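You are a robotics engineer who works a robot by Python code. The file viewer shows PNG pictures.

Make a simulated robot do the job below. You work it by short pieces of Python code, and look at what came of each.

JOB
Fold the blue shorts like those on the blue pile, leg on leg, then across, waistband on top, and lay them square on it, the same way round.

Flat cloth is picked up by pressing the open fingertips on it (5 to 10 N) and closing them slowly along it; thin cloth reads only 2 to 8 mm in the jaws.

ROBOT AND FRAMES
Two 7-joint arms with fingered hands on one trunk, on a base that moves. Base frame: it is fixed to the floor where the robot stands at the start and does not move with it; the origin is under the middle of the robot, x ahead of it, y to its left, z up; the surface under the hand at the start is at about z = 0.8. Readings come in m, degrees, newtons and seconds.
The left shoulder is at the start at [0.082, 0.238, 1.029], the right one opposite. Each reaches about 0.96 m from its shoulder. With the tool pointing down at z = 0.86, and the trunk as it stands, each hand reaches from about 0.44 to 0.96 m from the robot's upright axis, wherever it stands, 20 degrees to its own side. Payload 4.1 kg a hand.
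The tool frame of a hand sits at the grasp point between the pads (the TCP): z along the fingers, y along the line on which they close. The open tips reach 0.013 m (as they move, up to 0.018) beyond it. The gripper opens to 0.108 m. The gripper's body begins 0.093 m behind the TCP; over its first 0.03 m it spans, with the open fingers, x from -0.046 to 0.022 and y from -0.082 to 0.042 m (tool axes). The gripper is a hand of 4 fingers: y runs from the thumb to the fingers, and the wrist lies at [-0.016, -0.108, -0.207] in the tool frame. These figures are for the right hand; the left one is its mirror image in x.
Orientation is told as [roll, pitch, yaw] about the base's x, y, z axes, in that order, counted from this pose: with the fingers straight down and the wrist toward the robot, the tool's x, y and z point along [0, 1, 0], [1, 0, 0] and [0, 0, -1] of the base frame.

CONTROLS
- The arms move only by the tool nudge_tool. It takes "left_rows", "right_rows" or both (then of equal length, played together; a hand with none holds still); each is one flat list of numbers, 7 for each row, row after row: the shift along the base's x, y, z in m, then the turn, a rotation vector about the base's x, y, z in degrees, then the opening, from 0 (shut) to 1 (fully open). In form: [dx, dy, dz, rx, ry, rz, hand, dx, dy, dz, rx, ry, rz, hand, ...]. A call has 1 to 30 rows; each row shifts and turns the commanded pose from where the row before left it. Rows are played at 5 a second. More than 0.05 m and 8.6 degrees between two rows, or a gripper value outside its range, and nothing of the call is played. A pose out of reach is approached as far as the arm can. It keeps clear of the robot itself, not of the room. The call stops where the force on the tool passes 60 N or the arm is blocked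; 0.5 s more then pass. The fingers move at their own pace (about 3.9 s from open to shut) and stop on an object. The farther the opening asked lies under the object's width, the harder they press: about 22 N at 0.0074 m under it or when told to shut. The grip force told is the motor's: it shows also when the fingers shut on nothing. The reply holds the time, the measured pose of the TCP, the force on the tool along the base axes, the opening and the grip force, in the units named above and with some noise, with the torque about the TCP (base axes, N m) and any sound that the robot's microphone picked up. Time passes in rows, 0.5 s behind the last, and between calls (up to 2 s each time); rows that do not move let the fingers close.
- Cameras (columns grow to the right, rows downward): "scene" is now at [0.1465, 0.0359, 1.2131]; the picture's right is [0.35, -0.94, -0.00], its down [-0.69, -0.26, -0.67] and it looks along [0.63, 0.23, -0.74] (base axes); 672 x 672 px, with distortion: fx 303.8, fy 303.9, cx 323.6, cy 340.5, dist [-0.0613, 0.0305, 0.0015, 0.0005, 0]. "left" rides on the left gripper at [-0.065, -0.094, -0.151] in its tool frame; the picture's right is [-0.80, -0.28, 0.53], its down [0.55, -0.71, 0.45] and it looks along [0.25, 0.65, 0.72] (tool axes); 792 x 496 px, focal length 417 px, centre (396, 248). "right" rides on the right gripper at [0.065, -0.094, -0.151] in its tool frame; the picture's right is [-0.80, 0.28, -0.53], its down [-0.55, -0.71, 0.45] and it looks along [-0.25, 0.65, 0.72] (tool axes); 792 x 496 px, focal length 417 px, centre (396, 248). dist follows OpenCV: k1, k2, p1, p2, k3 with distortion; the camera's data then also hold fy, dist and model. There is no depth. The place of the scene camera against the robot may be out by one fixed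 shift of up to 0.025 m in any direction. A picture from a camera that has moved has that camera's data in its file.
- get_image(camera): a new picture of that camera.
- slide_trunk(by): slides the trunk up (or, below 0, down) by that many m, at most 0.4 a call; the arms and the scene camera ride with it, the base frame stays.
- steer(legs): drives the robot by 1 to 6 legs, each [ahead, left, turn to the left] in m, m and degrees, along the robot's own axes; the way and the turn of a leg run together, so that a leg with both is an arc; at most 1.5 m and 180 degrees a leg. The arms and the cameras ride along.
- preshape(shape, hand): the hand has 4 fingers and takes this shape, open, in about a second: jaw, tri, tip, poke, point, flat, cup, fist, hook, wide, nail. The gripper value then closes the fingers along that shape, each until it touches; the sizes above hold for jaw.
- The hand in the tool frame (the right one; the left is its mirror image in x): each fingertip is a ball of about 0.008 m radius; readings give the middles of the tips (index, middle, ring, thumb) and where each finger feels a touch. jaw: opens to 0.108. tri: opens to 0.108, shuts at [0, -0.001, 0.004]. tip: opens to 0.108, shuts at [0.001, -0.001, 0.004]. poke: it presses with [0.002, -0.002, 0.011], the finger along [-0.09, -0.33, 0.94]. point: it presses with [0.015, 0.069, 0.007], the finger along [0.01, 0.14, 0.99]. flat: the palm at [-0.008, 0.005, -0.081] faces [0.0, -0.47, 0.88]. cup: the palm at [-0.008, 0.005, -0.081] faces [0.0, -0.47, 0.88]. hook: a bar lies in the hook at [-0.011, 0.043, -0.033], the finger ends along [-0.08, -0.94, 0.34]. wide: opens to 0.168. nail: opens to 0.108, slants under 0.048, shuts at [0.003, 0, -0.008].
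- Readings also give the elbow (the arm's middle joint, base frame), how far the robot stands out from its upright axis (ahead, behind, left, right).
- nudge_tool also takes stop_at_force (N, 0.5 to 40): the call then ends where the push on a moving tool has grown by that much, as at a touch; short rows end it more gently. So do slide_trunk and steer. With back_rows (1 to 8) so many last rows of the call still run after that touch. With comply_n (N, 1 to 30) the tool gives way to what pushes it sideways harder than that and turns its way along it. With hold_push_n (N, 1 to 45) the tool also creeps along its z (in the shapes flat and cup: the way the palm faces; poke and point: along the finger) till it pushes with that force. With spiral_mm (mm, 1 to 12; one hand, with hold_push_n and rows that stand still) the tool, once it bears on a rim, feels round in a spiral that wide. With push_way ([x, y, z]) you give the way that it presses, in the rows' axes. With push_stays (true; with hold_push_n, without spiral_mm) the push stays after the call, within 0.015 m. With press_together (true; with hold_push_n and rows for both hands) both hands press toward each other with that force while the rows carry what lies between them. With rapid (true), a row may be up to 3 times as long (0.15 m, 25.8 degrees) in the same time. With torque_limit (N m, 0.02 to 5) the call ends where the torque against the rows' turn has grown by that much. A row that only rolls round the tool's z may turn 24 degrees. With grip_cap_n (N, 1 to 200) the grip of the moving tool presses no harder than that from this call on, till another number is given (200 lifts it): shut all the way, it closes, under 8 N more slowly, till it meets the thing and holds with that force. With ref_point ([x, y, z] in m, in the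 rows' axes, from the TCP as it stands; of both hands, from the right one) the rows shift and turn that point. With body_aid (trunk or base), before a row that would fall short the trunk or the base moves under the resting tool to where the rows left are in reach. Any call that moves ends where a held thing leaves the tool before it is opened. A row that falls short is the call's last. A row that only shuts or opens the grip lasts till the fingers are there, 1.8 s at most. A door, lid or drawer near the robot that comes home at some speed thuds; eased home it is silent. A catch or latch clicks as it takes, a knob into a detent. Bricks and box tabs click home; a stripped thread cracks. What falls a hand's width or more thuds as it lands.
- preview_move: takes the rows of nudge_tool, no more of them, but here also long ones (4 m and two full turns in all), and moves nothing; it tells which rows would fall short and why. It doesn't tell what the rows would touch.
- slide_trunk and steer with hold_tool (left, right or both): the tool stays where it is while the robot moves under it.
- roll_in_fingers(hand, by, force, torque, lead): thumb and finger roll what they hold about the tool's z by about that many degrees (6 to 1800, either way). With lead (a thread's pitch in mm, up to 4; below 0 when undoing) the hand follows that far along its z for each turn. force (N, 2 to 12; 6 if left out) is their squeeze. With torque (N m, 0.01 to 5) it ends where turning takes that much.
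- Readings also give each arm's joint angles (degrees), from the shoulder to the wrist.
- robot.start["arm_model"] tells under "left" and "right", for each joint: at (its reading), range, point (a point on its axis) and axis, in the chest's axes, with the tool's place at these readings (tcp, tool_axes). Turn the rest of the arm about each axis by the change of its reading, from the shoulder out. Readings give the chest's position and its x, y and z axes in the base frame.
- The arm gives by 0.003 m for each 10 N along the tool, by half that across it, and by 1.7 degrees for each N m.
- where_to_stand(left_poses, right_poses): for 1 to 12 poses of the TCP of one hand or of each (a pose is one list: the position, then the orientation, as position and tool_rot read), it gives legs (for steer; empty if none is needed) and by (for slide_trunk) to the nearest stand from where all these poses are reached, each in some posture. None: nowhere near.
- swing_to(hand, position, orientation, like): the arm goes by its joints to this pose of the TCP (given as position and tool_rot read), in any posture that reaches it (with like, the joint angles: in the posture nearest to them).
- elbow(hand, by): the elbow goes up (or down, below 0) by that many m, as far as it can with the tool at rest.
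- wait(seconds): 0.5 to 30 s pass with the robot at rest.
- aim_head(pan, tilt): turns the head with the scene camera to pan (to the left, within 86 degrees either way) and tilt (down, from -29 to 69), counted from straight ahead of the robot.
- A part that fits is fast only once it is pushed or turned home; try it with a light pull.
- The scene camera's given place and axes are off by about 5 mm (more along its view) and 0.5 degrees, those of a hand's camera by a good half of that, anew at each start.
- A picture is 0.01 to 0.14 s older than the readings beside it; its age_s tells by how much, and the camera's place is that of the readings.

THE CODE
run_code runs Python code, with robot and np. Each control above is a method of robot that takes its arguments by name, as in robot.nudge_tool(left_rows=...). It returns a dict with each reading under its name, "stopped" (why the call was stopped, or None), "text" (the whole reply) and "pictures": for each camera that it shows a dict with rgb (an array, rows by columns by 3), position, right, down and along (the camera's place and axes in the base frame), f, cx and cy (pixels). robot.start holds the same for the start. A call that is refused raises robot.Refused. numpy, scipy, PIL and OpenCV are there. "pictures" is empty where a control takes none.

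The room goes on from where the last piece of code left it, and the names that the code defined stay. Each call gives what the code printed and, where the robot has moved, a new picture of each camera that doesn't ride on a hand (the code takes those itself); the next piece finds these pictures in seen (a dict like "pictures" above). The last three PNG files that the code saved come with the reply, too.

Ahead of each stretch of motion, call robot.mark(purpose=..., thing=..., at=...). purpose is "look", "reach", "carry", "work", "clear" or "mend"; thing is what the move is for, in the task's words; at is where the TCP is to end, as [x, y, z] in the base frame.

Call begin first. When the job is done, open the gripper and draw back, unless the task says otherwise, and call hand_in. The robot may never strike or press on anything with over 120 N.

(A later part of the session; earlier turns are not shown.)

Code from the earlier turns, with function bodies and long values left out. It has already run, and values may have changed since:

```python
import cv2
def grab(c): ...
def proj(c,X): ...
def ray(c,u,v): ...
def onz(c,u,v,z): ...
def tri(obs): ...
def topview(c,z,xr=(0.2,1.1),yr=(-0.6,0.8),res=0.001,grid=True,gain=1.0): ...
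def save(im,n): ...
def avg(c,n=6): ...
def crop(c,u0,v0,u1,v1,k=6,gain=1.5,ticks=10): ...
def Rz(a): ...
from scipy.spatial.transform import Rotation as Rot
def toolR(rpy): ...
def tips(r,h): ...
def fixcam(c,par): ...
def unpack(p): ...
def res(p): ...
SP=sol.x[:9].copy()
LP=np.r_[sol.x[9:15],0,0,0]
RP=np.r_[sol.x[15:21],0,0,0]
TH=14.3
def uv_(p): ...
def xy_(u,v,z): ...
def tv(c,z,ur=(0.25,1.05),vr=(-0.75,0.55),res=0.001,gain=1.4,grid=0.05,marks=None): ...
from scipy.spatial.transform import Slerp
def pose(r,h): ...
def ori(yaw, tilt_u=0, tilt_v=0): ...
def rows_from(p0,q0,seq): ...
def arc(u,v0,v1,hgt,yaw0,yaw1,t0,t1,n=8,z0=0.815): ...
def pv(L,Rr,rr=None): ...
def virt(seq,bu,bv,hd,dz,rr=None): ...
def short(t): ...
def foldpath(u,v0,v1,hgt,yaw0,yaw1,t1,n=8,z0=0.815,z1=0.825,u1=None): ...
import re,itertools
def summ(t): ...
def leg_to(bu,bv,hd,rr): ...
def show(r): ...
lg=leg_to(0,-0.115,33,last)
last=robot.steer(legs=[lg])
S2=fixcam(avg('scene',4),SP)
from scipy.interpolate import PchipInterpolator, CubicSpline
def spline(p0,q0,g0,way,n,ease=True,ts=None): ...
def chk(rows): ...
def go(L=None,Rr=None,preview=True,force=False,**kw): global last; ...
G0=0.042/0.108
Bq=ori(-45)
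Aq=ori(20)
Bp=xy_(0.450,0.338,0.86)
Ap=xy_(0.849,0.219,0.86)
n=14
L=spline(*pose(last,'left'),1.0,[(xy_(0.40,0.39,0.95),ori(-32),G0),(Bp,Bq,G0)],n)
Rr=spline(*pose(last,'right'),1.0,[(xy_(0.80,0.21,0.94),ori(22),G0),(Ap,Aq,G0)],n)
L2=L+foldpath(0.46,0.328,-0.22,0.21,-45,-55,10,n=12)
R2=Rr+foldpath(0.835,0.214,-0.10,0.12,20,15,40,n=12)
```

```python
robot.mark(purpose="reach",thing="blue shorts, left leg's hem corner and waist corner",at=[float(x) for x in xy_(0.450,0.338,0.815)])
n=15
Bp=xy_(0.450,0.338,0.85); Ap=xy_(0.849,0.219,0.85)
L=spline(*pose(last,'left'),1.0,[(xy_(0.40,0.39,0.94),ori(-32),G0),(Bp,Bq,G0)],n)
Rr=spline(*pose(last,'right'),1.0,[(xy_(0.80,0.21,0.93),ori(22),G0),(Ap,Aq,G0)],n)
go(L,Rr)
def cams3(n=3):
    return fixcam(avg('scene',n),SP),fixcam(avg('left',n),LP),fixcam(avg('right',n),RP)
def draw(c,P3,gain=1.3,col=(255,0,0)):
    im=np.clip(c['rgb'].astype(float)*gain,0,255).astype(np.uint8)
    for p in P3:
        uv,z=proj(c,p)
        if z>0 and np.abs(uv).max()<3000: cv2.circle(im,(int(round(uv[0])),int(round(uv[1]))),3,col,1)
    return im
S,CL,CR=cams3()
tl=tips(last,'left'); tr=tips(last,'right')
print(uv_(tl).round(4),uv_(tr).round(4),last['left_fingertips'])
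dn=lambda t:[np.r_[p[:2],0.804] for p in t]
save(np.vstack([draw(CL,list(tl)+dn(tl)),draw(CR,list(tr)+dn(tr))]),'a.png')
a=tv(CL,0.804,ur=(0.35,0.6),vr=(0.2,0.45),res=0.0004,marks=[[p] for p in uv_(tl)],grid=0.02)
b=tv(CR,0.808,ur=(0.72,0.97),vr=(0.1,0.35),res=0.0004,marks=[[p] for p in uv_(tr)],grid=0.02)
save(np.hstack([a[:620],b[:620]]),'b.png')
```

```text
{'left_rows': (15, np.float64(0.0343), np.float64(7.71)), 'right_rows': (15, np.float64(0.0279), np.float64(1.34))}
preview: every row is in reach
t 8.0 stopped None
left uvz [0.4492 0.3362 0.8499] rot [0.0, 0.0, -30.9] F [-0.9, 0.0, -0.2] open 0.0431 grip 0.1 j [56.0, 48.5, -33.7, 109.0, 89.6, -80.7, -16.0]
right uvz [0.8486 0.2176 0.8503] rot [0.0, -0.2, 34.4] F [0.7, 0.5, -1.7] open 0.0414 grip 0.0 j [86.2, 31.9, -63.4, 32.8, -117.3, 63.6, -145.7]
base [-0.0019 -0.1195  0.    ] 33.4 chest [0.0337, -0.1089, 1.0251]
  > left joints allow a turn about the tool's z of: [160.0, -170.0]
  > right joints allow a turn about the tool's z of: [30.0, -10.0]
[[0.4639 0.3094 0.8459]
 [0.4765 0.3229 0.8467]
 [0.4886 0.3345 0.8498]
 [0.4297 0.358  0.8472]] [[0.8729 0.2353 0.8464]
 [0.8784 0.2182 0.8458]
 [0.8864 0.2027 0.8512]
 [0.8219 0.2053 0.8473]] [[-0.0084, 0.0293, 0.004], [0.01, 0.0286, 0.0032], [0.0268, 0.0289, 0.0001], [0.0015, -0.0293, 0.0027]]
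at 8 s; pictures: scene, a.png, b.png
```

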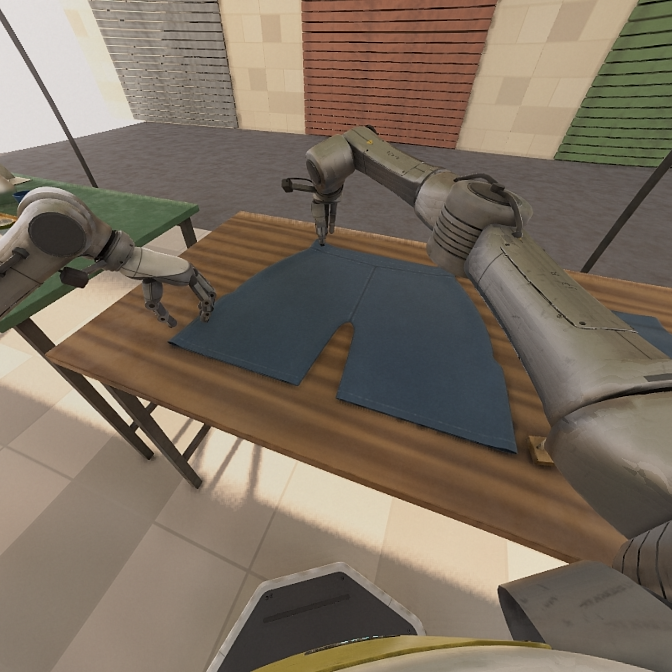

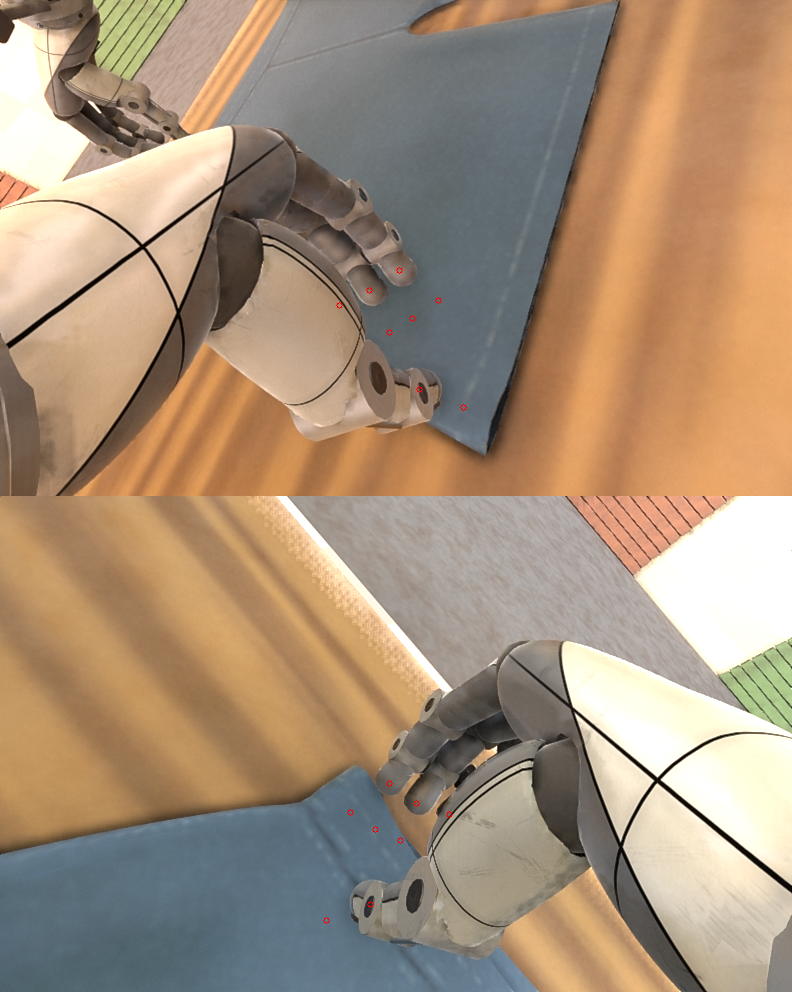

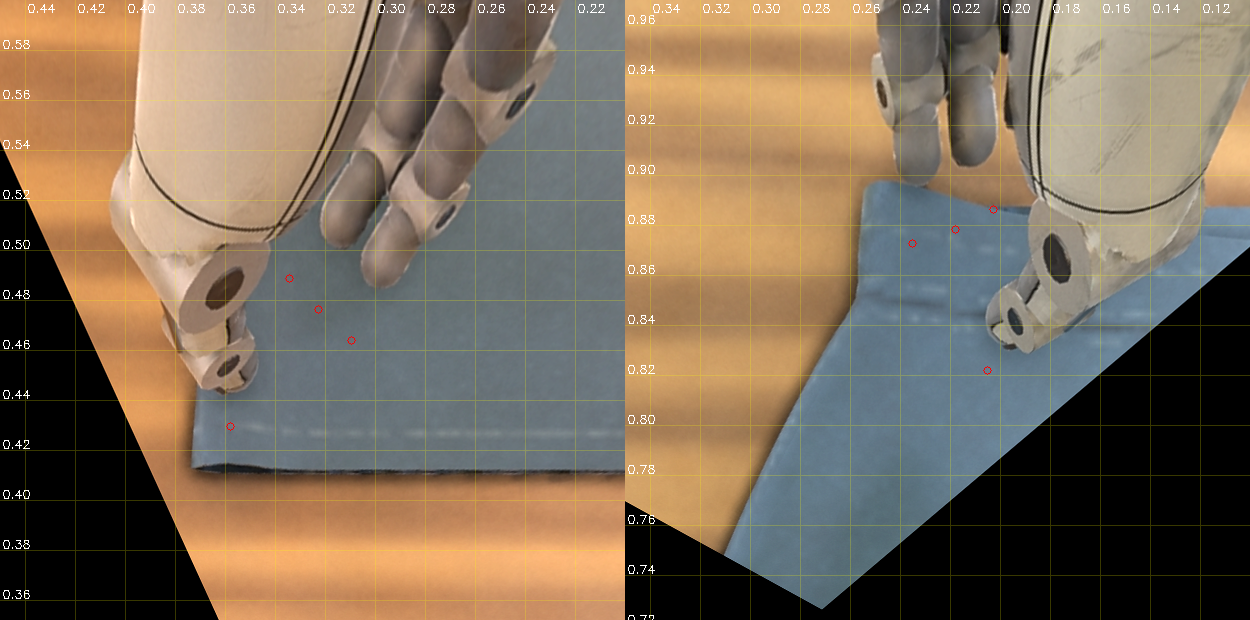

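```python
n=4
L=spline(*pose(last,'left'),G0,[(xy_(0.450,0.337,0.821),Bq,G0)],n)
Rr=spline(*pose(last,'right'),G0,[(xy_(0.845,0.223,0.822),Aq,G0)],n)
go(L,Rr,stop_at_force=6)
still=lambda g,n:[0,0,0,0,0,0,float(g)]*n
last=robot.nudge_tool(left_rows=still(G0,6),right_rows=still(G0,6),hold_push_n=7); show(last)
print(last['text'])
S,CL,CR=cams3()
save(np.vstack([draw(CL,[]),draw(CR,[])]),'a.png')
```

```text
{'left_rows': (4, np.float64(0.0087), np.float64(0.06)), 'right_rows': (4, np.float64(0.0088), np.float64(0.07))}
preview: every row is in reach
t 10.3 stopped None
left uvz [0.4501 0.3369 0.8219] rot [-0.1, 0.0, -30.4] F [-0.5, -0.1, 2.3] open 0.0431 grip 0.0 j [53.6, 47.8, -34.9, 108.9, 87.2, -78.8, -17.0]
right uvz [0.8448 0.2229 0.8225] rot [-0.1, 0.4, 34.5] F [1.1, 1.6, -1.9] open 0.0414 grip 0.1 j [84.7, 30.2, -63.9, 31.3, -117.6, 61.9, -145.3]
base [-0.0019 -0.1195  0.    ] 33.4 chest [0.0336, -0.1089, 1.0251]
  > left joints allow a turn about the tool's z of: [160.0, -170.0]
  > right joints allow a turn about the tool's z of: [20.0, -10.0]
t 12.0 stopped None
left uvz [0.4488 0.3366 0.8154] rot [0.0, 0.0, -30.4] F [-1.1, -1.0, 1.2] open 0.0431 grip 0.1 j [52.9, 47.7, -35.2, 108.8, 86.7, -78.4, -17.4]
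right uvz [0.8449 0.2225 0.8134] rot [-0.1, -0.1, 34.4] F [3.0, 0.9, 9.0] open 0.0418 grip 0.1 j [84.0, 30.0, -64.3, 31.4, -118.0, 60.7, -144.7]
base [-0.0019 -0.1195  0.    ] 33.4 chest [0.0325, -0.11, 1.0252]
  > left_mean force: [-0.42, -1.02, 1.53]
  > right_mean force: [2.5, 1.61, 3.96]
  > left joints allow a turn about the tool's z of: [160.0, -170.0]
  > right joints allow a turn about the tool's z of: [20.0, -10.0]
time_s: 12.0
left_position: [0.3518, 0.437, 0.8154]
left_tool_rot: [0.0, 0.0, -30.4]
left_wrist_force: [-1.1, -1.0, 1.2]
left_mean force: [-0.42, -1.02, 1.53]
left_torque: [-0.1, 0.26, -0.02]
left_opening: 0.0431
left_finger_force: 0.1
left_shape: jaw
left_fingertips: [[-0.0084, 0.0293, 0.004], [0.01, 0.0286, 0.0032], [0.0268, 0.0289, 0.0001], [0.0015, -0.0293, 0.0027]]
left_joint angles: [52.9, 47.7, -35.2, 108.8, 86.7, -78.4, -17.4]
left_elbow: [-0.059, 0.474, 0.911]
right_position: [0.7638, 0.4243, 0.8134]
right_tool_rot: [-0.1, -0.1, 34.4]
right_wrist_force: [3.0, 0.9, 9.0]
right_mean force: [2.5, 1.61, 3.96]
right_torque: [0.08, 0.05, 0.02]
right_opening: 0.0418
right_finger_force: 0.1
right_shape: jaw
right_fingertips: [[0.009, 0.0274, 0.0031], [-0.0085, 0.0291, 0.0038], [-0.027, 0.0303, -0.0008], [-0.0024, -0.0294, 0.0029]]
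right_joint angles: [84.0, 30.0, -64.3, 31.4, -118.0, 60.7, -144.7]
right_elbow: [0.566, 0.035, 1.036]
left joints allow a turn about the tool's z of: [160.0, -170.0]
right joints allow a turn about the tool's z of: [20.0, -10.0]
trunk travel left (down, up): [-0.532, 0.408]
robot x, y, heading: [0.0277, -0.1163, 47.7]
stands out: [0.96, 0.29, 0.54, 0.36]
chest position: [0.0325, -0.11, 1.0252]
chest axes: [[0.6744, 0.7384, -0.0037], [-0.7384, 0.6744, -0.0006], [0.0021, 0.0031, 1.0]]
head pan, tilt: [-12.0, 45.0]
at 12 s; pictures: scene, a.png
```

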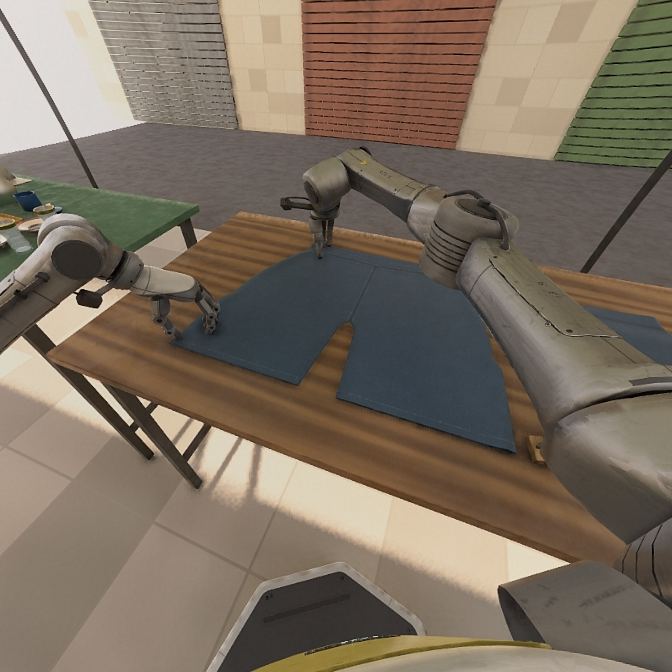

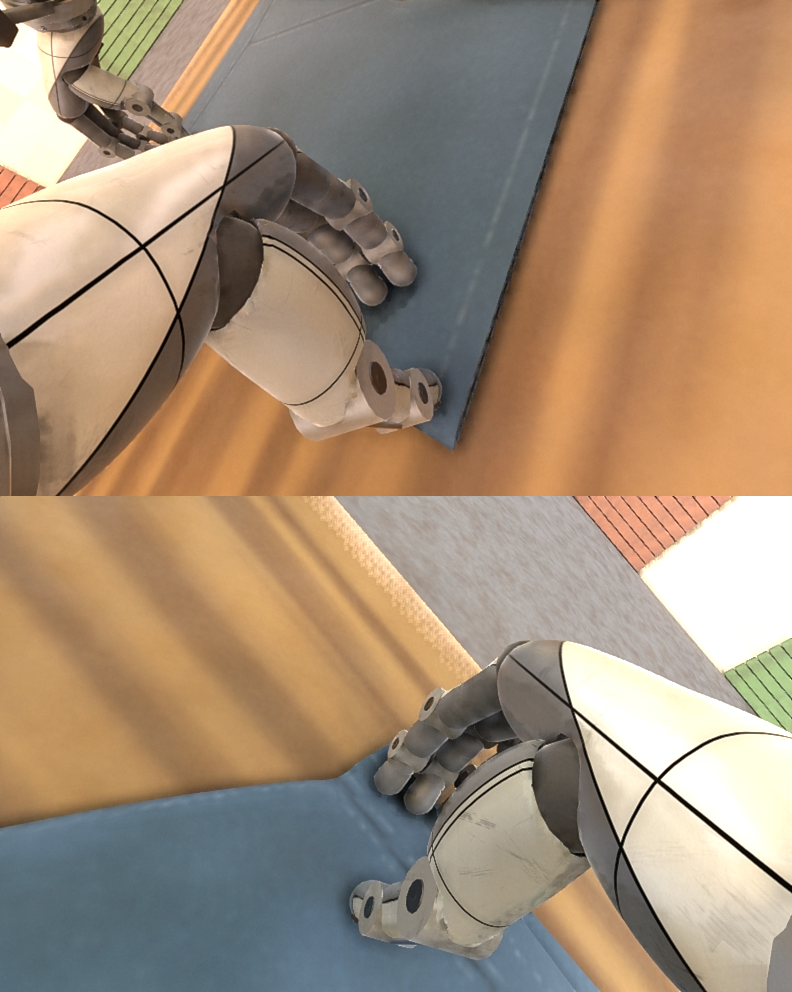

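```python
last=robot.nudge_tool(left_rows=still(G0,5),right_rows=still(G0,5),hold_push_n=7); show(last)
def close_rows(dirv,g0,n=9,shift=0.016,extra=3):
    o=[]
    gs=np.linspace(g0,0,n+1)[1:]
    for g in gs: o+=list(np.asarray(dirv)*shift/n)+[0,0,0,float(g)]
    return [float(x) for x in o]+still(0,extra)
dL=Bq.apply([1,0,0]); dR=-Aq.apply([1,0,0])
if last['left_wrist_force'][2]>4.5 and last['right_wrist_force'][2]>4.5:
    robot.mark(purpose="reach",thing="pinch the blue shorts' left hem corner and waist corner",at=[float(x) for x in xy_(0.461,0.326,0.813)])
    last=robot.nudge_tool(left_rows=close_rows(dL,G0),right_rows=close_rows(dR,G0),hold_push_n=7); show(last)
    print(last['left_fingertips'],last['right_fingertips'])
S,CL,CR=cams3()
save(np.vstack([draw(CL,[]),draw(CR,[])]),'a.png')
```

```text
t 13.5 stopped None
left uvz [0.4496 0.3368 0.8146] rot [0.1, -0.2, -30.3] F [-2.4, -0.5, 8.6] open 0.0398 grip 0.1 j [52.8, 47.6, -35.2, 108.7, 86.5, -78.1, -17.6]
right uvz [0.845  0.2226 0.8136] rot [-0.1, -0.1, 34.4] F [2.4, 0.2, 8.2] open 0.0414 grip 0.1 j [84.0, 29.8, -64.2, 31.0, -117.9, 60.6, -144.9]
base [-0.0019 -0.1195  0.    ] 33.4 chest [0.0323, -0.1106, 1.0253]
  > left_mean force: [-1.74, -1.37, 5.55]
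  > right_mean force: [2.06, 0.99, 6.84]
  > left joints allow a turn about the tool's z of: [160.0, -170.0]
  > right joints allow a turn about the tool's z of: [20.0, -10.0]
t 15.9 stopped stopped in row 10 (right hand): the held thing left the tool; the commanded pose is now the measured one
left uvz [0.4589 0.3272 0.8138] rot [-0.2, -0.3, -30.6] F [-1.2, -1.1, 2.3] open 0.0106 grip 22.0 j [53.7, 46.2, -36.0, 108.0, 85.9, -78.1, -16.8]
right uvz [0.8325 0.219  0.8138] rot [0.1, -0.3, 34.4] F [1.0, 1.6, 4.8] open 0.0001 grip 0.0 j [83.4, 32.8, -65.5, 38.6, -118.7, 62.3, -140.1]
base [-0.0019 -0.1196  0.    ] 33.4 chest [0.0329, -0.1097, 1.025]
  > left joints allow a turn about the tool's z of: [160.0, -170.0]
  > right joints allow a turn about the tool's z of: [30.0, -20.0]
  > stopped in row 10 (right hand): the held thing left the tool; the commanded pose is now the measured one
[[-0.0076, 0.0135, 0.0043], [0.0098, 0.0114, 0.0033], [0.027, 0.0091, 0.0005], [-0.0027, -0.0019, -0.0011]] [[0.0077, 0.0089, 0.0039], [-0.0098, 0.007, 0.004], [-0.0273, 0.0044, 0.0007], [0.0014, -0.0056, 0.0031]]
at 16 s; pictures: scene, a.png
```

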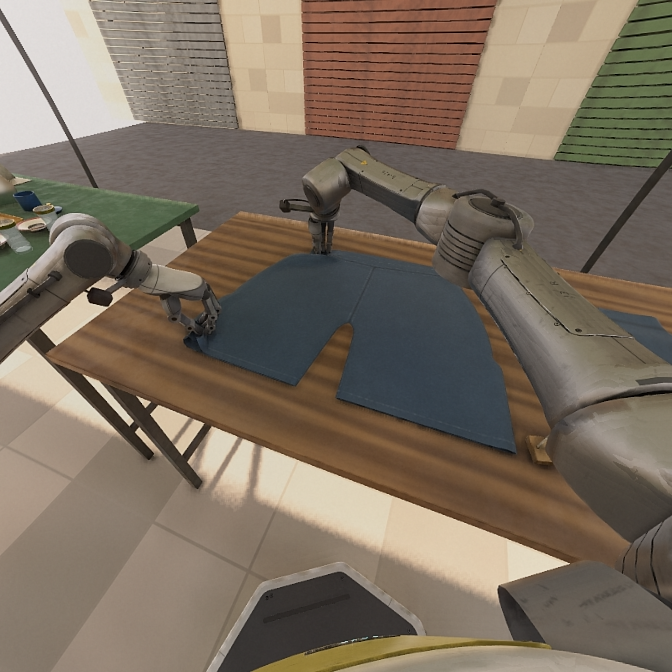

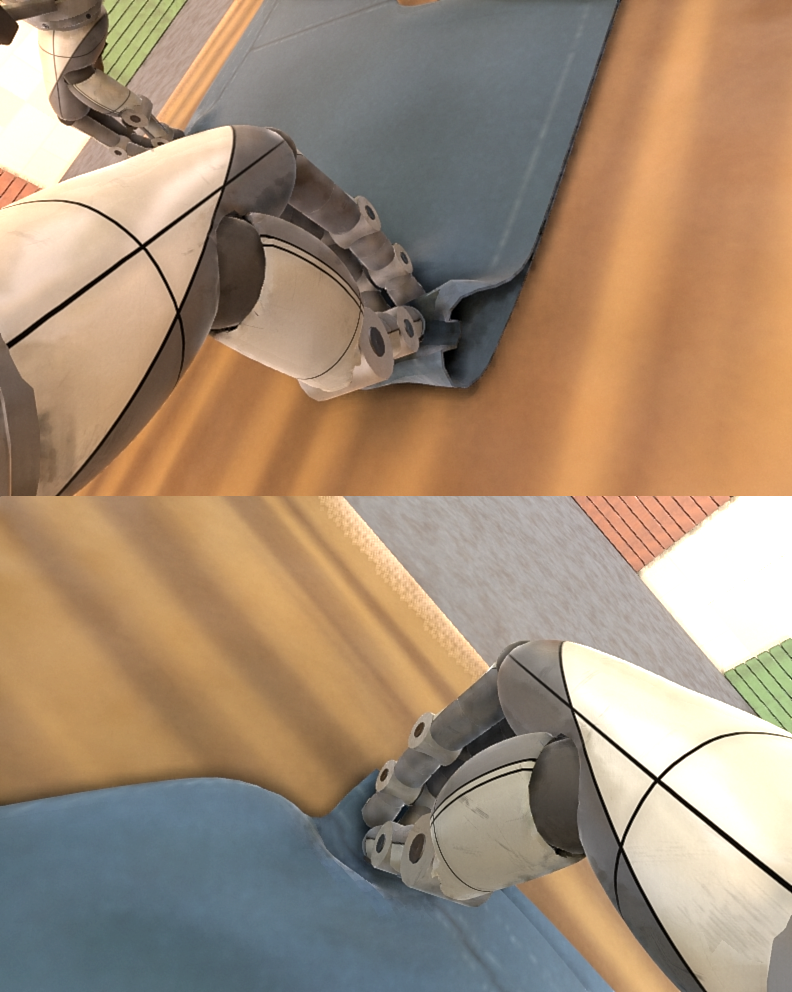

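```python
save(crop(CL,330,200,570,420,k=5,gain=1.6,ticks=20),'a.png')
save(crop(CR,200,220,560,480,k=4,gain=1.6,ticks=20),'b.png')
save(tv(S,0.804,vr=(-0.35,0.5)),'c.png')
print(last['text'])
```

```text
time_s: 15.9
left_position: [0.3639, 0.4304, 0.8138]
left_tool_rot: [-0.2, -0.3, -30.6]
left_wrist_force: [-1.2, -1.1, 2.3]
left_torque: [-0.16, 0.0, -0.03]
left_opening: 0.0106
left_finger_force: 22.0
left_shape: jaw
left_fingertips: [[-0.0076, 0.0135, 0.0043], [0.0098, 0.0114, 0.0033], [0.027, 0.0091, 0.0005], [-0.0027, -0.0019, -0.0011]]
left_joint angles: [53.7, 46.2, -36.0, 108.0, 85.9, -78.1, -16.8]
left_elbow: [-0.048, 0.472, 0.909]
right_position: [0.7526, 0.4178, 0.8138]
right_tool_rot: [0.1, -0.3, 34.4]
right_wrist_force: [1.0, 1.6, 4.8]
right_torque: [-0.06, 0.03, -0.05]
right_opening: 0.0001
right_finger_force: 0.0
right_shape: jaw
right_fingertips: [[0.0077, 0.0089, 0.0039], [-0.0098, 0.007, 0.004], [-0.0273, 0.0044, 0.0007], [0.0014, -0.0056, 0.0031]]
right_joint angles: [83.4, 32.8, -65.5, 38.6, -118.7, 62.3, -140.1]
right_elbow: [0.578, 0.019, 1.037]
left joints allow a turn about the tool's z of: [160.0, -170.0]
right joints allow a turn about the tool's z of: [30.0, -20.0]
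trunk travel left (down, up): [-0.532, 0.408]
robot x, y, heading: [0.0277, -0.1164, 47.7]
stands out: [0.93, 0.29, 0.54, 0.38]
chest position: [0.0329, -0.1097, 1.025]
chest axes: [[0.6744, 0.7384, -0.0042], [-0.7384, 0.6744, -0.0005], [0.0025, 0.0034, 1.0]]
head pan, tilt: [-12.0, 45.0]
stopped in row 10 (right hand): the held thing left the tool; the commanded pose is now the measured one
at 16 s; pictures: a.png, b.png, c.png
```

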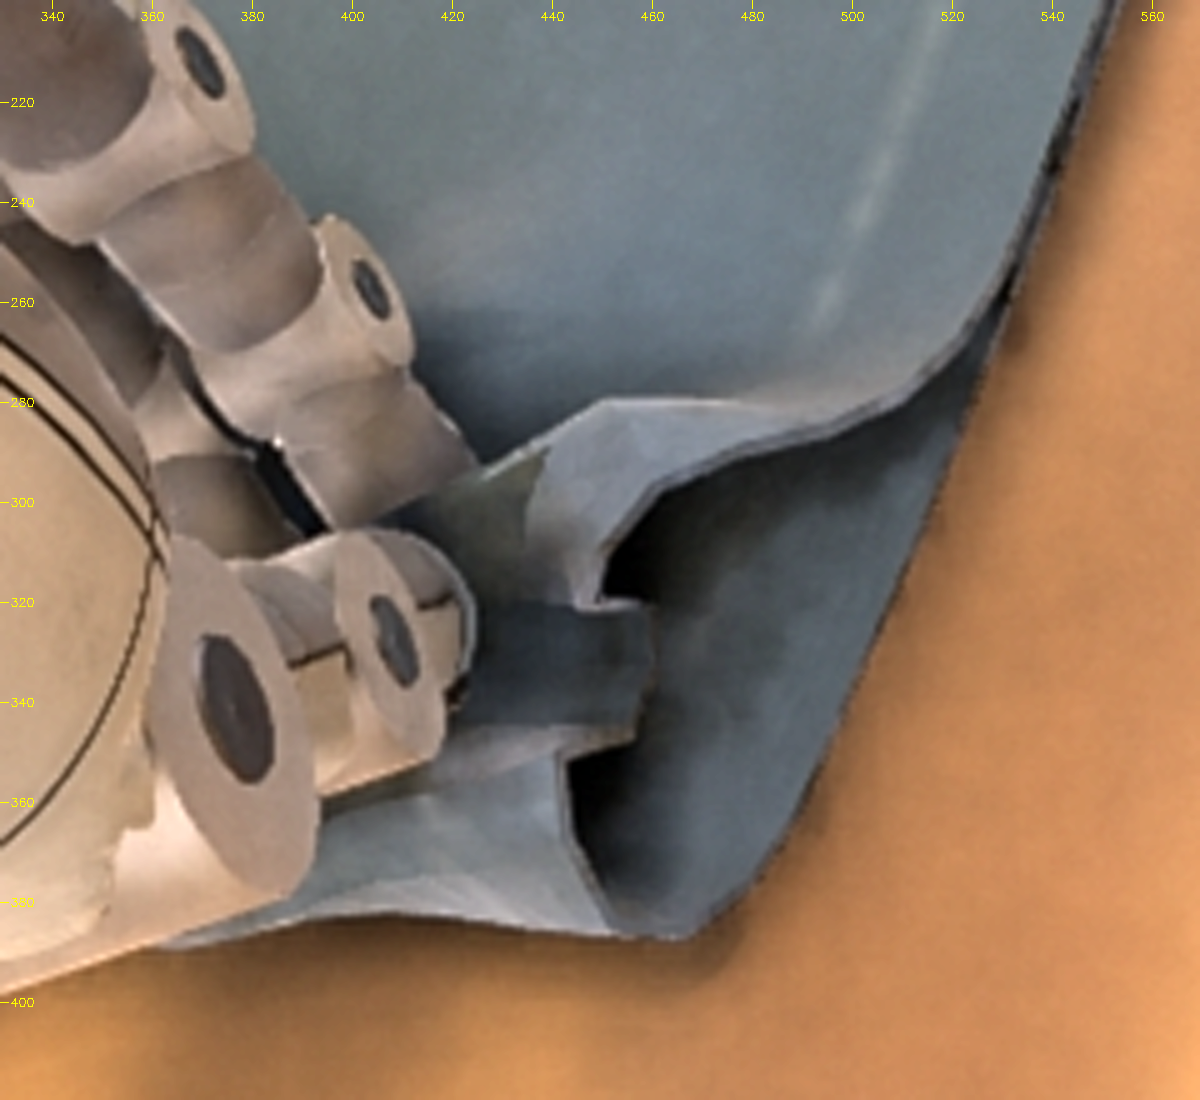

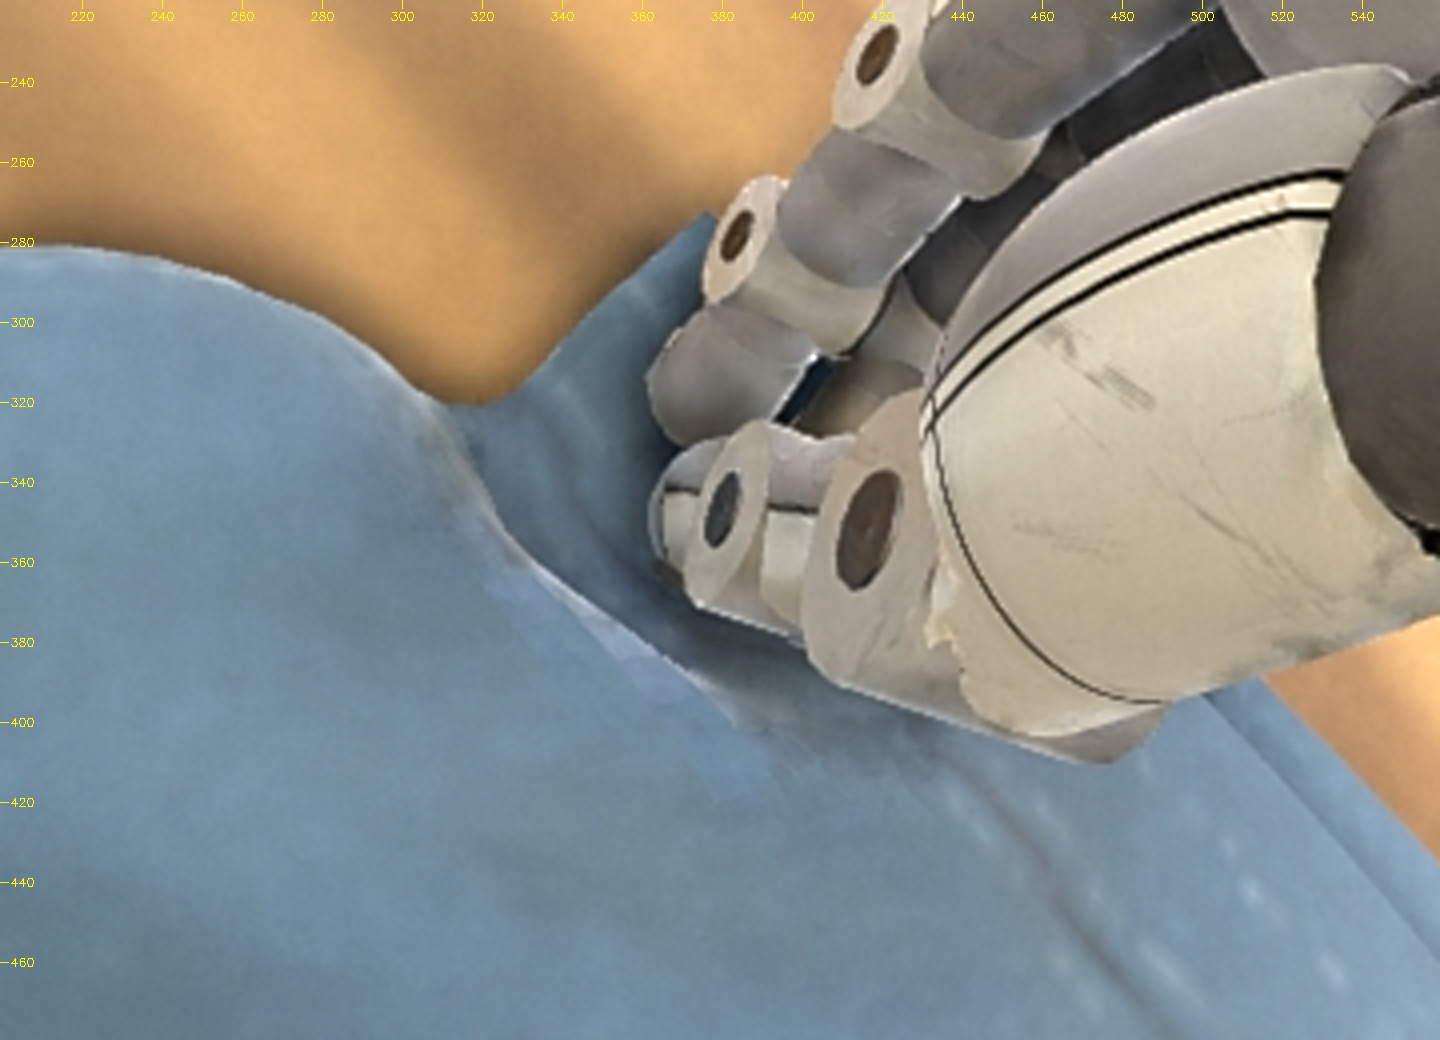

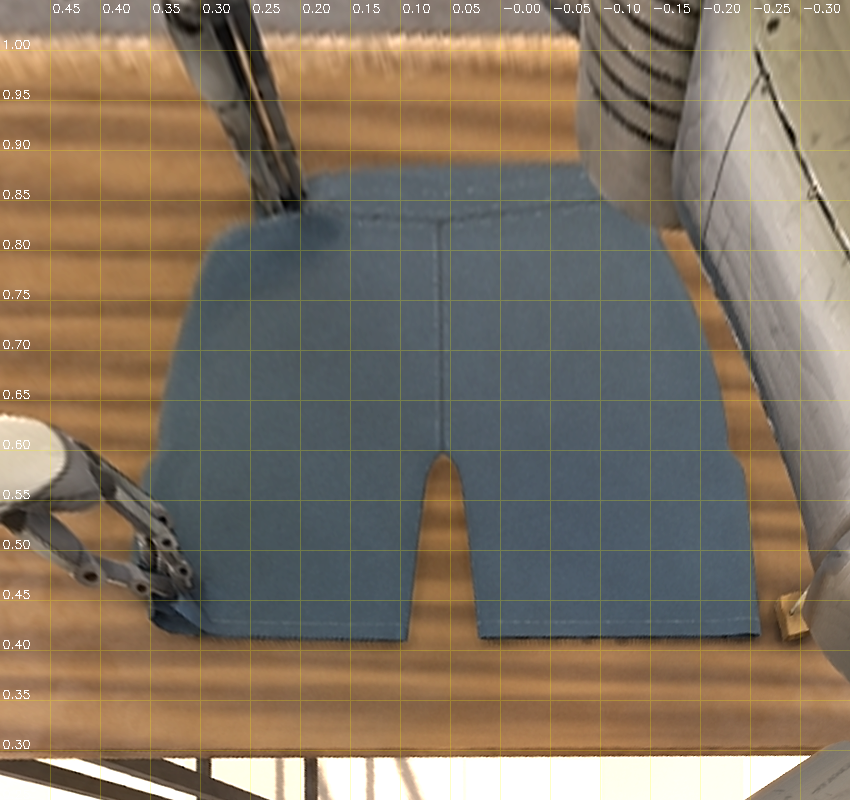

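```python
def orit(yaw,pitch=0,roll=0):
    # pitch>0 lowers the thumb side; roll about the tool's closing line
    return Rot.from_euler('z',yaw+TH,degrees=True)*Rot.from_euler('y',-pitch,degrees=True)*Rot.from_euler('x',roll,degrees=True)
print(orit(0,5).apply([-0.03,0,0]))
G1=0.062/0.108
robot.mark(purpose="mend",thing="blue shorts, left waist corner: grip anew",at=[float(x) for x in xy_(0.803,0.248,0.815)])
p,q=pose(last,'right')
Rr=spline(p,q,0.0,[(xy_(0.828,0.222,0.836),orit(16),0.2),(xy_(0.803,0.246,0.848),orit(-5,1.0),G1)],10,ts=[0,0.3,1])
go(None,Rr+[Rr[-1]]*2)
S,CL,CR=cams3()
tr=tips(last,'right'); print(uv_(tr).round(4))
save(draw(CR,list(tr)+dn(tr)),'a.png')
save(tv(CR,0.806,ur=(0.68,0.95),vr=(0.1,0.37),res=0.0004,marks=[[p] for p in uv_(tr)],grid=0.02),'b.png')
save(crop(S,230,190,400,310,k=6,gain=1.6),'c.png')
```

```text
[-0.02895985 -0.00738177 -0.00261467]
{'right_rows': (12, np.float64(0.0077), np.float64(3.8))}
preview: every row is in reach
t 19.5 stopped None
left uvz [0.459  0.3274 0.8146] rot [-0.2, -0.4, -30.5] F [-0.7, -1.5, 3.6] open 0.0052 grip 21.8 j [53.7, 46.2, -35.9, 108.2, 85.9, -78.0, -16.7]
right uvz [0.8031 0.245  0.8458] rot [0.0, -0.7, 9.3] F [1.3, 1.4, -2.2] open 0.0592 grip 0.0 j [91.2, 23.9, -70.5, 30.9, -124.7, 77.0, -114.0]
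base [-0.0019 -0.1195  0.    ] 33.4 chest [0.0333, -0.1093, 1.0251]
  > left_mean force: [-0.66, -1.73, 3.27]
  > right_mean force: [1.85, 1.15, -2.32]
  > right joints allow a turn about the tool's z of: [10.0, -50.0]
[[0.8417 0.2512 0.842 ]
 [0.8401 0.232  0.842 ]
 [0.8394 0.2137 0.8451]
 [0.7642 0.2437 0.8415]]
at 20 s; pictures: scene, a.png, b.png, c.png
```

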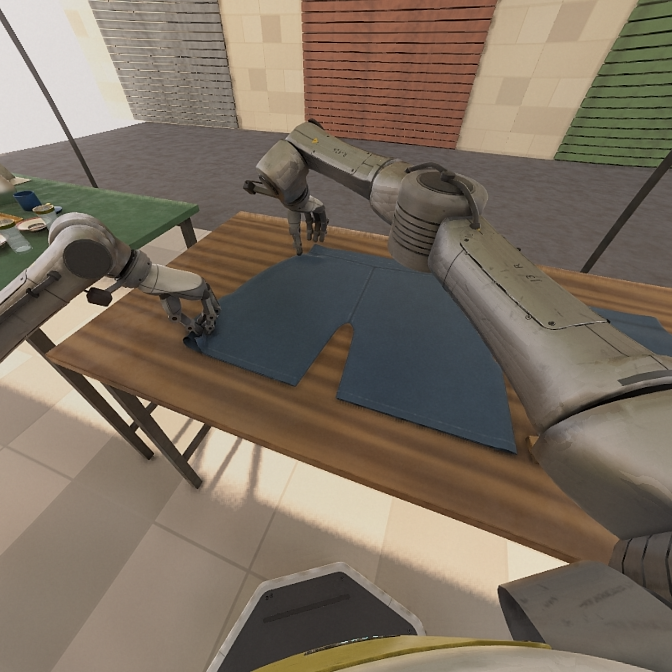

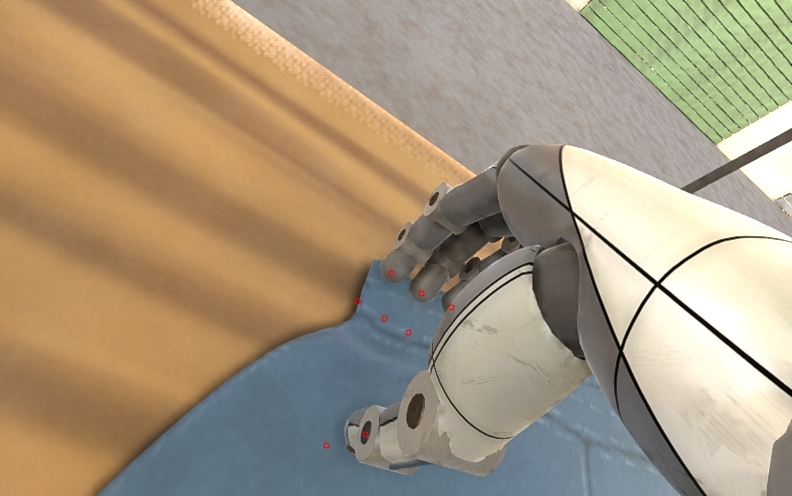

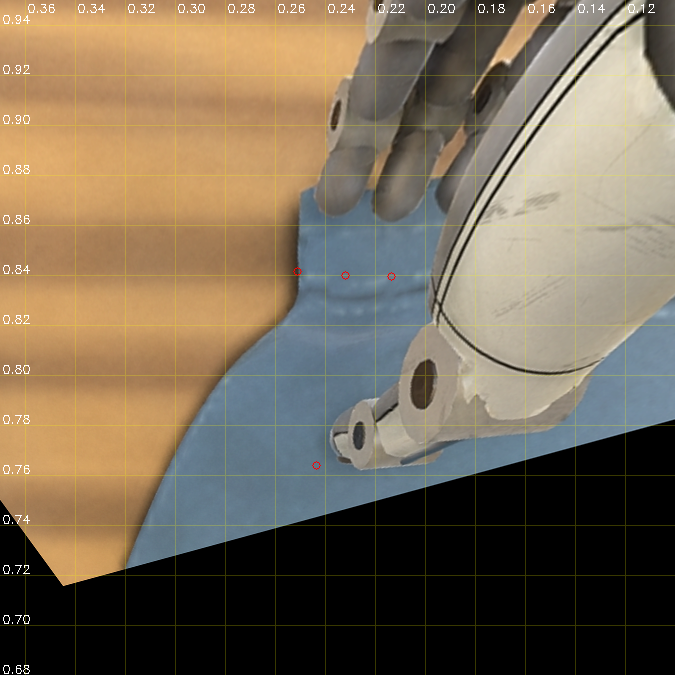

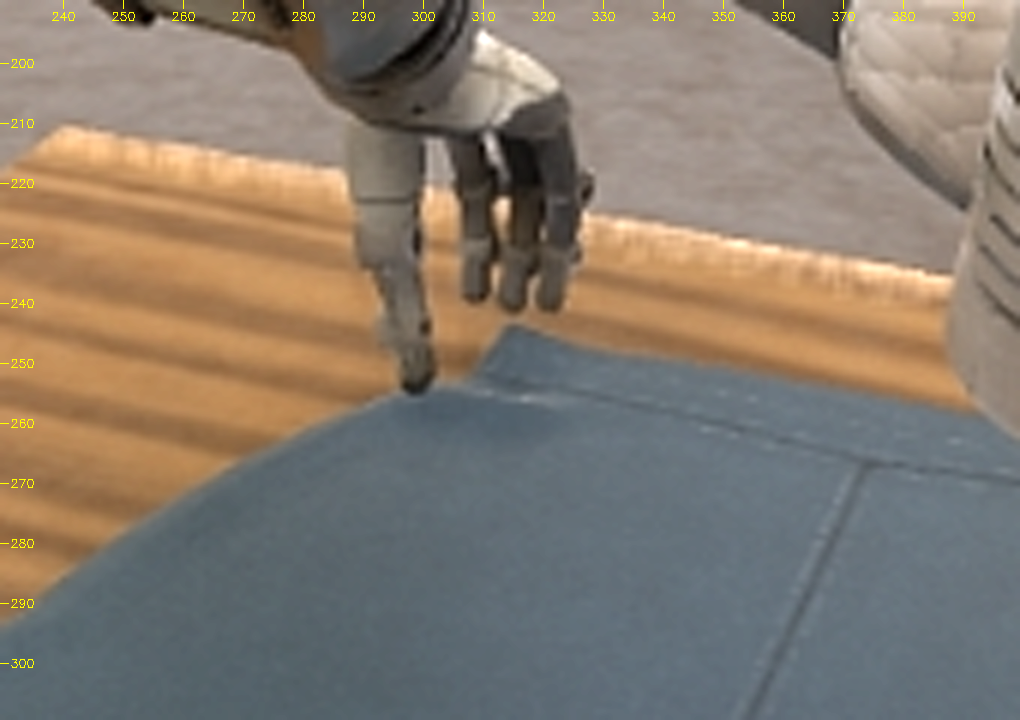

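```python
G1=0.052/0.108
Aq=orit(-10,1.4)
p,q=pose(last,'right')
Rr=spline(p,q,G1,[(xy_(0.799,0.239,0.817),Aq,G1)],5)
go(None,Rr,stop_at_force=6)
last=robot.nudge_tool(right_rows=still(G1,6),hold_push_n=8); show(last); print(last['right_fingertips'],last['right_torque'])
S,CL,CR=cams3()
save(draw(CR,[]),'a.png')
```

```text
{'right_rows': (5, np.float64(0.0075), np.float64(1.28))}
preview: every row is in reach
t 21.2 stopped None
left uvz [0.4591 0.3275 0.8145] rot [-0.2, -0.4, -30.5] F [-0.5, -0.8, 3.3] open 0.0049 grip 22.2 j [53.6, 46.2, -35.9, 108.2, 85.9, -78.0, -16.7]
right uvz [0.7992 0.2391 0.8168] rot [-0.2, -1.3, 4.3] F [2.1, 0.3, -1.3] open 0.0521 grip 0.1 j [89.7, 22.8, -72.4, 31.3, -126.2, 78.3, -107.4]
base [-0.0019 -0.1195  0.    ] 33.4 chest [0.0333, -0.1091, 1.0251]
  > right joints allow a turn about the tool's z of: [10.0, -50.0]
t 22.9 stopped None
left uvz [0.4584 0.3274 0.8145] rot [-0.1, -0.4, -30.5] F [-0.6, -0.6, 2.9] open 0.005 grip 21.9 j [53.6, 46.2, -35.9, 108.0, 85.9, -78.0, -16.8]
right uvz [0.7997 0.2393 0.8134] rot [-0.1, -1.4, 4.3] F [2.3, 0.9, 8.8] open 0.0508 grip 0.1 j [89.5, 22.3, -72.4, 30.2, -126.2, 77.6, -107.7]
base [-0.0019 -0.1195  0.    ] 33.4 chest [0.0321, -0.1101, 1.0252]
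  > left_mean force: [-0.28, -0.74, 2.74]
  > right_mean force: [2.14, 1.31, 6.61]
  > right joints allow a turn about the tool's z of: [10.0, -50.0]
[[0.0091, 0.0323, 0.0057], [-0.0097, 0.0329, 0.004], [-0.028, 0.0336, 0.002], [-0.0033, -0.0338, 0.0026]] [-0.32, 0.18, -0.14]
at 23 s; pictures: scene, a.png
```

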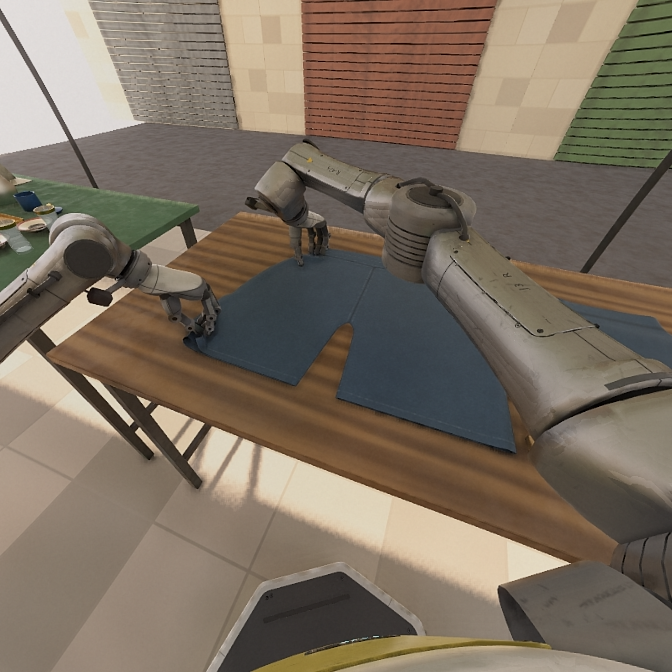

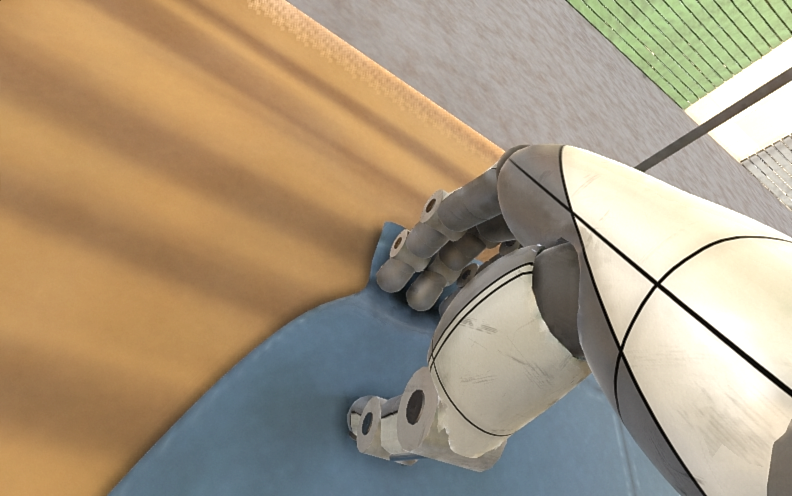

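```python
dR=-Aq.apply([1,0,0]); dR[2]=0
def close_part(dirv,g0,g1,n,shift):
    o=[]
    for g in np.linspace(g0,g1,n+1)[1:]: o+=list(np.asarray(dirv)*shift/n)+[0,0,0,float(g)]
    return [float(x) for x in o]
last=robot.nudge_tool(right_rows=close_part(dR,G1,0.27,5,0.007),hold_push_n=8); show(last); print(last['right_fingertips'],last['right_torque'])
CR=fixcam(avg('right',3),RP)
save(crop(CR,200,200,560,480,k=3,gain=1.5,ticks=20),'a.png')
```

```text
t 24.4 stopped None
left uvz [0.4585 0.3273 0.8145] rot [-0.1, -0.4, -30.5] F [-0.8, -0.1, 1.9] open 0.0049 grip 21.7 j [53.6, 46.2, -35.9, 108.1, 85.8, -78.0, -16.8]
right uvz [0.7939 0.2398 0.8112] rot [-0.1, -1.8, 4.3] F [4.2, 1.5, 8.3] open 0.0252 grip 2.0 j [89.2, 23.0, -73.0, 33.0, -126.4, 78.4, -105.7]
base [-0.0018 -0.1196  0.    ] 33.4 chest [0.0324, -0.1099, 1.0252]
  > right joints allow a turn about the tool's z of: [10.0, -60.0]
[[0.0084, 0.0146, 0.0024], [-0.0101, 0.0199, 0.0029], [-0.0278, 0.0145, 0.0009], [0.0014, -0.0127, -0.0004]] [-0.02, 0.05, 0.15]
at 25 s; pictures: scene, a.png
```

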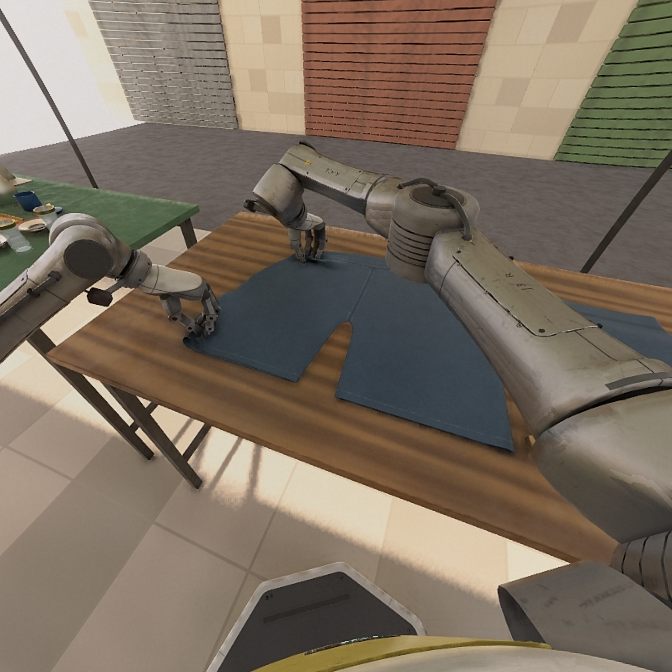

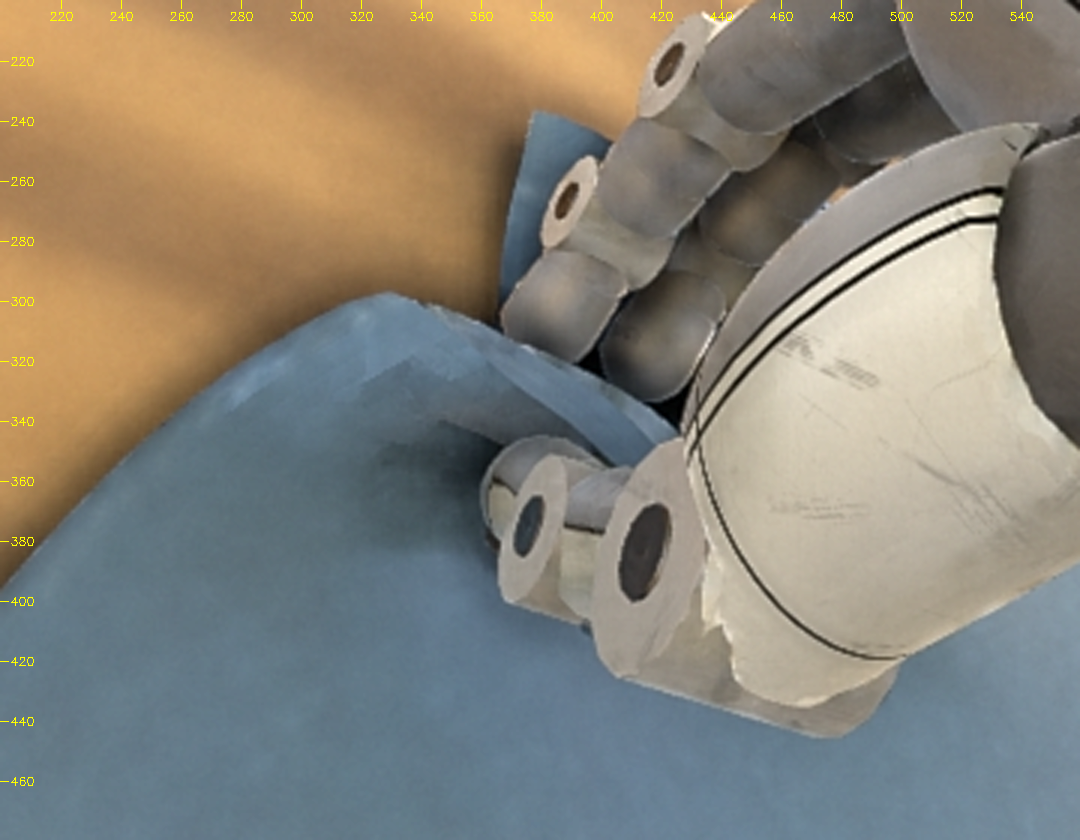

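```python
last=robot.nudge_tool(right_rows=close_part(dR,0.27,0.0,5,0.008)+still(0,3),hold_push_n=6); show(last); print(last['right_fingertips'],last['right_torque'])
S,CL,CR=cams3()
save(crop(CR,200,200,560,480,k=3,gain=1.5,ticks=20),'a.png')
save(tv(S,0.804,vr=(-0.35,0.5)),'c.png')
```

```text
t 26.8 stopped None
left uvz [0.4586 0.3274 0.8145] rot [-0.1, -0.4, -30.5] F [-0.7, -0.6, 1.9] open 0.0052 grip 22.0 j [53.6, 46.2, -35.9, 108.1, 85.9, -78.0, -16.8]
right uvz [0.7852 0.2416 0.8127] rot [-0.1, -1.6, 4.3] F [1.9, 1.1, 6.3] open 0.0082 grip 22.3 j [89.3, 23.6, -73.3, 35.5, -126.2, 79.7, -104.2]
base [-0.0019 -0.1195  0.    ] 33.4 chest [0.0324, -0.1098, 1.0252]
  > left_mean force: [-0.82, -0.36, 1.96]
  > right_mean force: [2.96, 0.73, 6.82]
  > right joints allow a turn about the tool's z of: [10.0, -60.0]
[[0.0096, 0.0113, 0.004], [-0.0101, 0.0104, 0.0026], [-0.0277, 0.0086, 0.0001], [0.0021, -0.0041, -0.0008]] [-0.11, -0.07, 0.03]
at 27 s; pictures: scene, a.png, c.png
```

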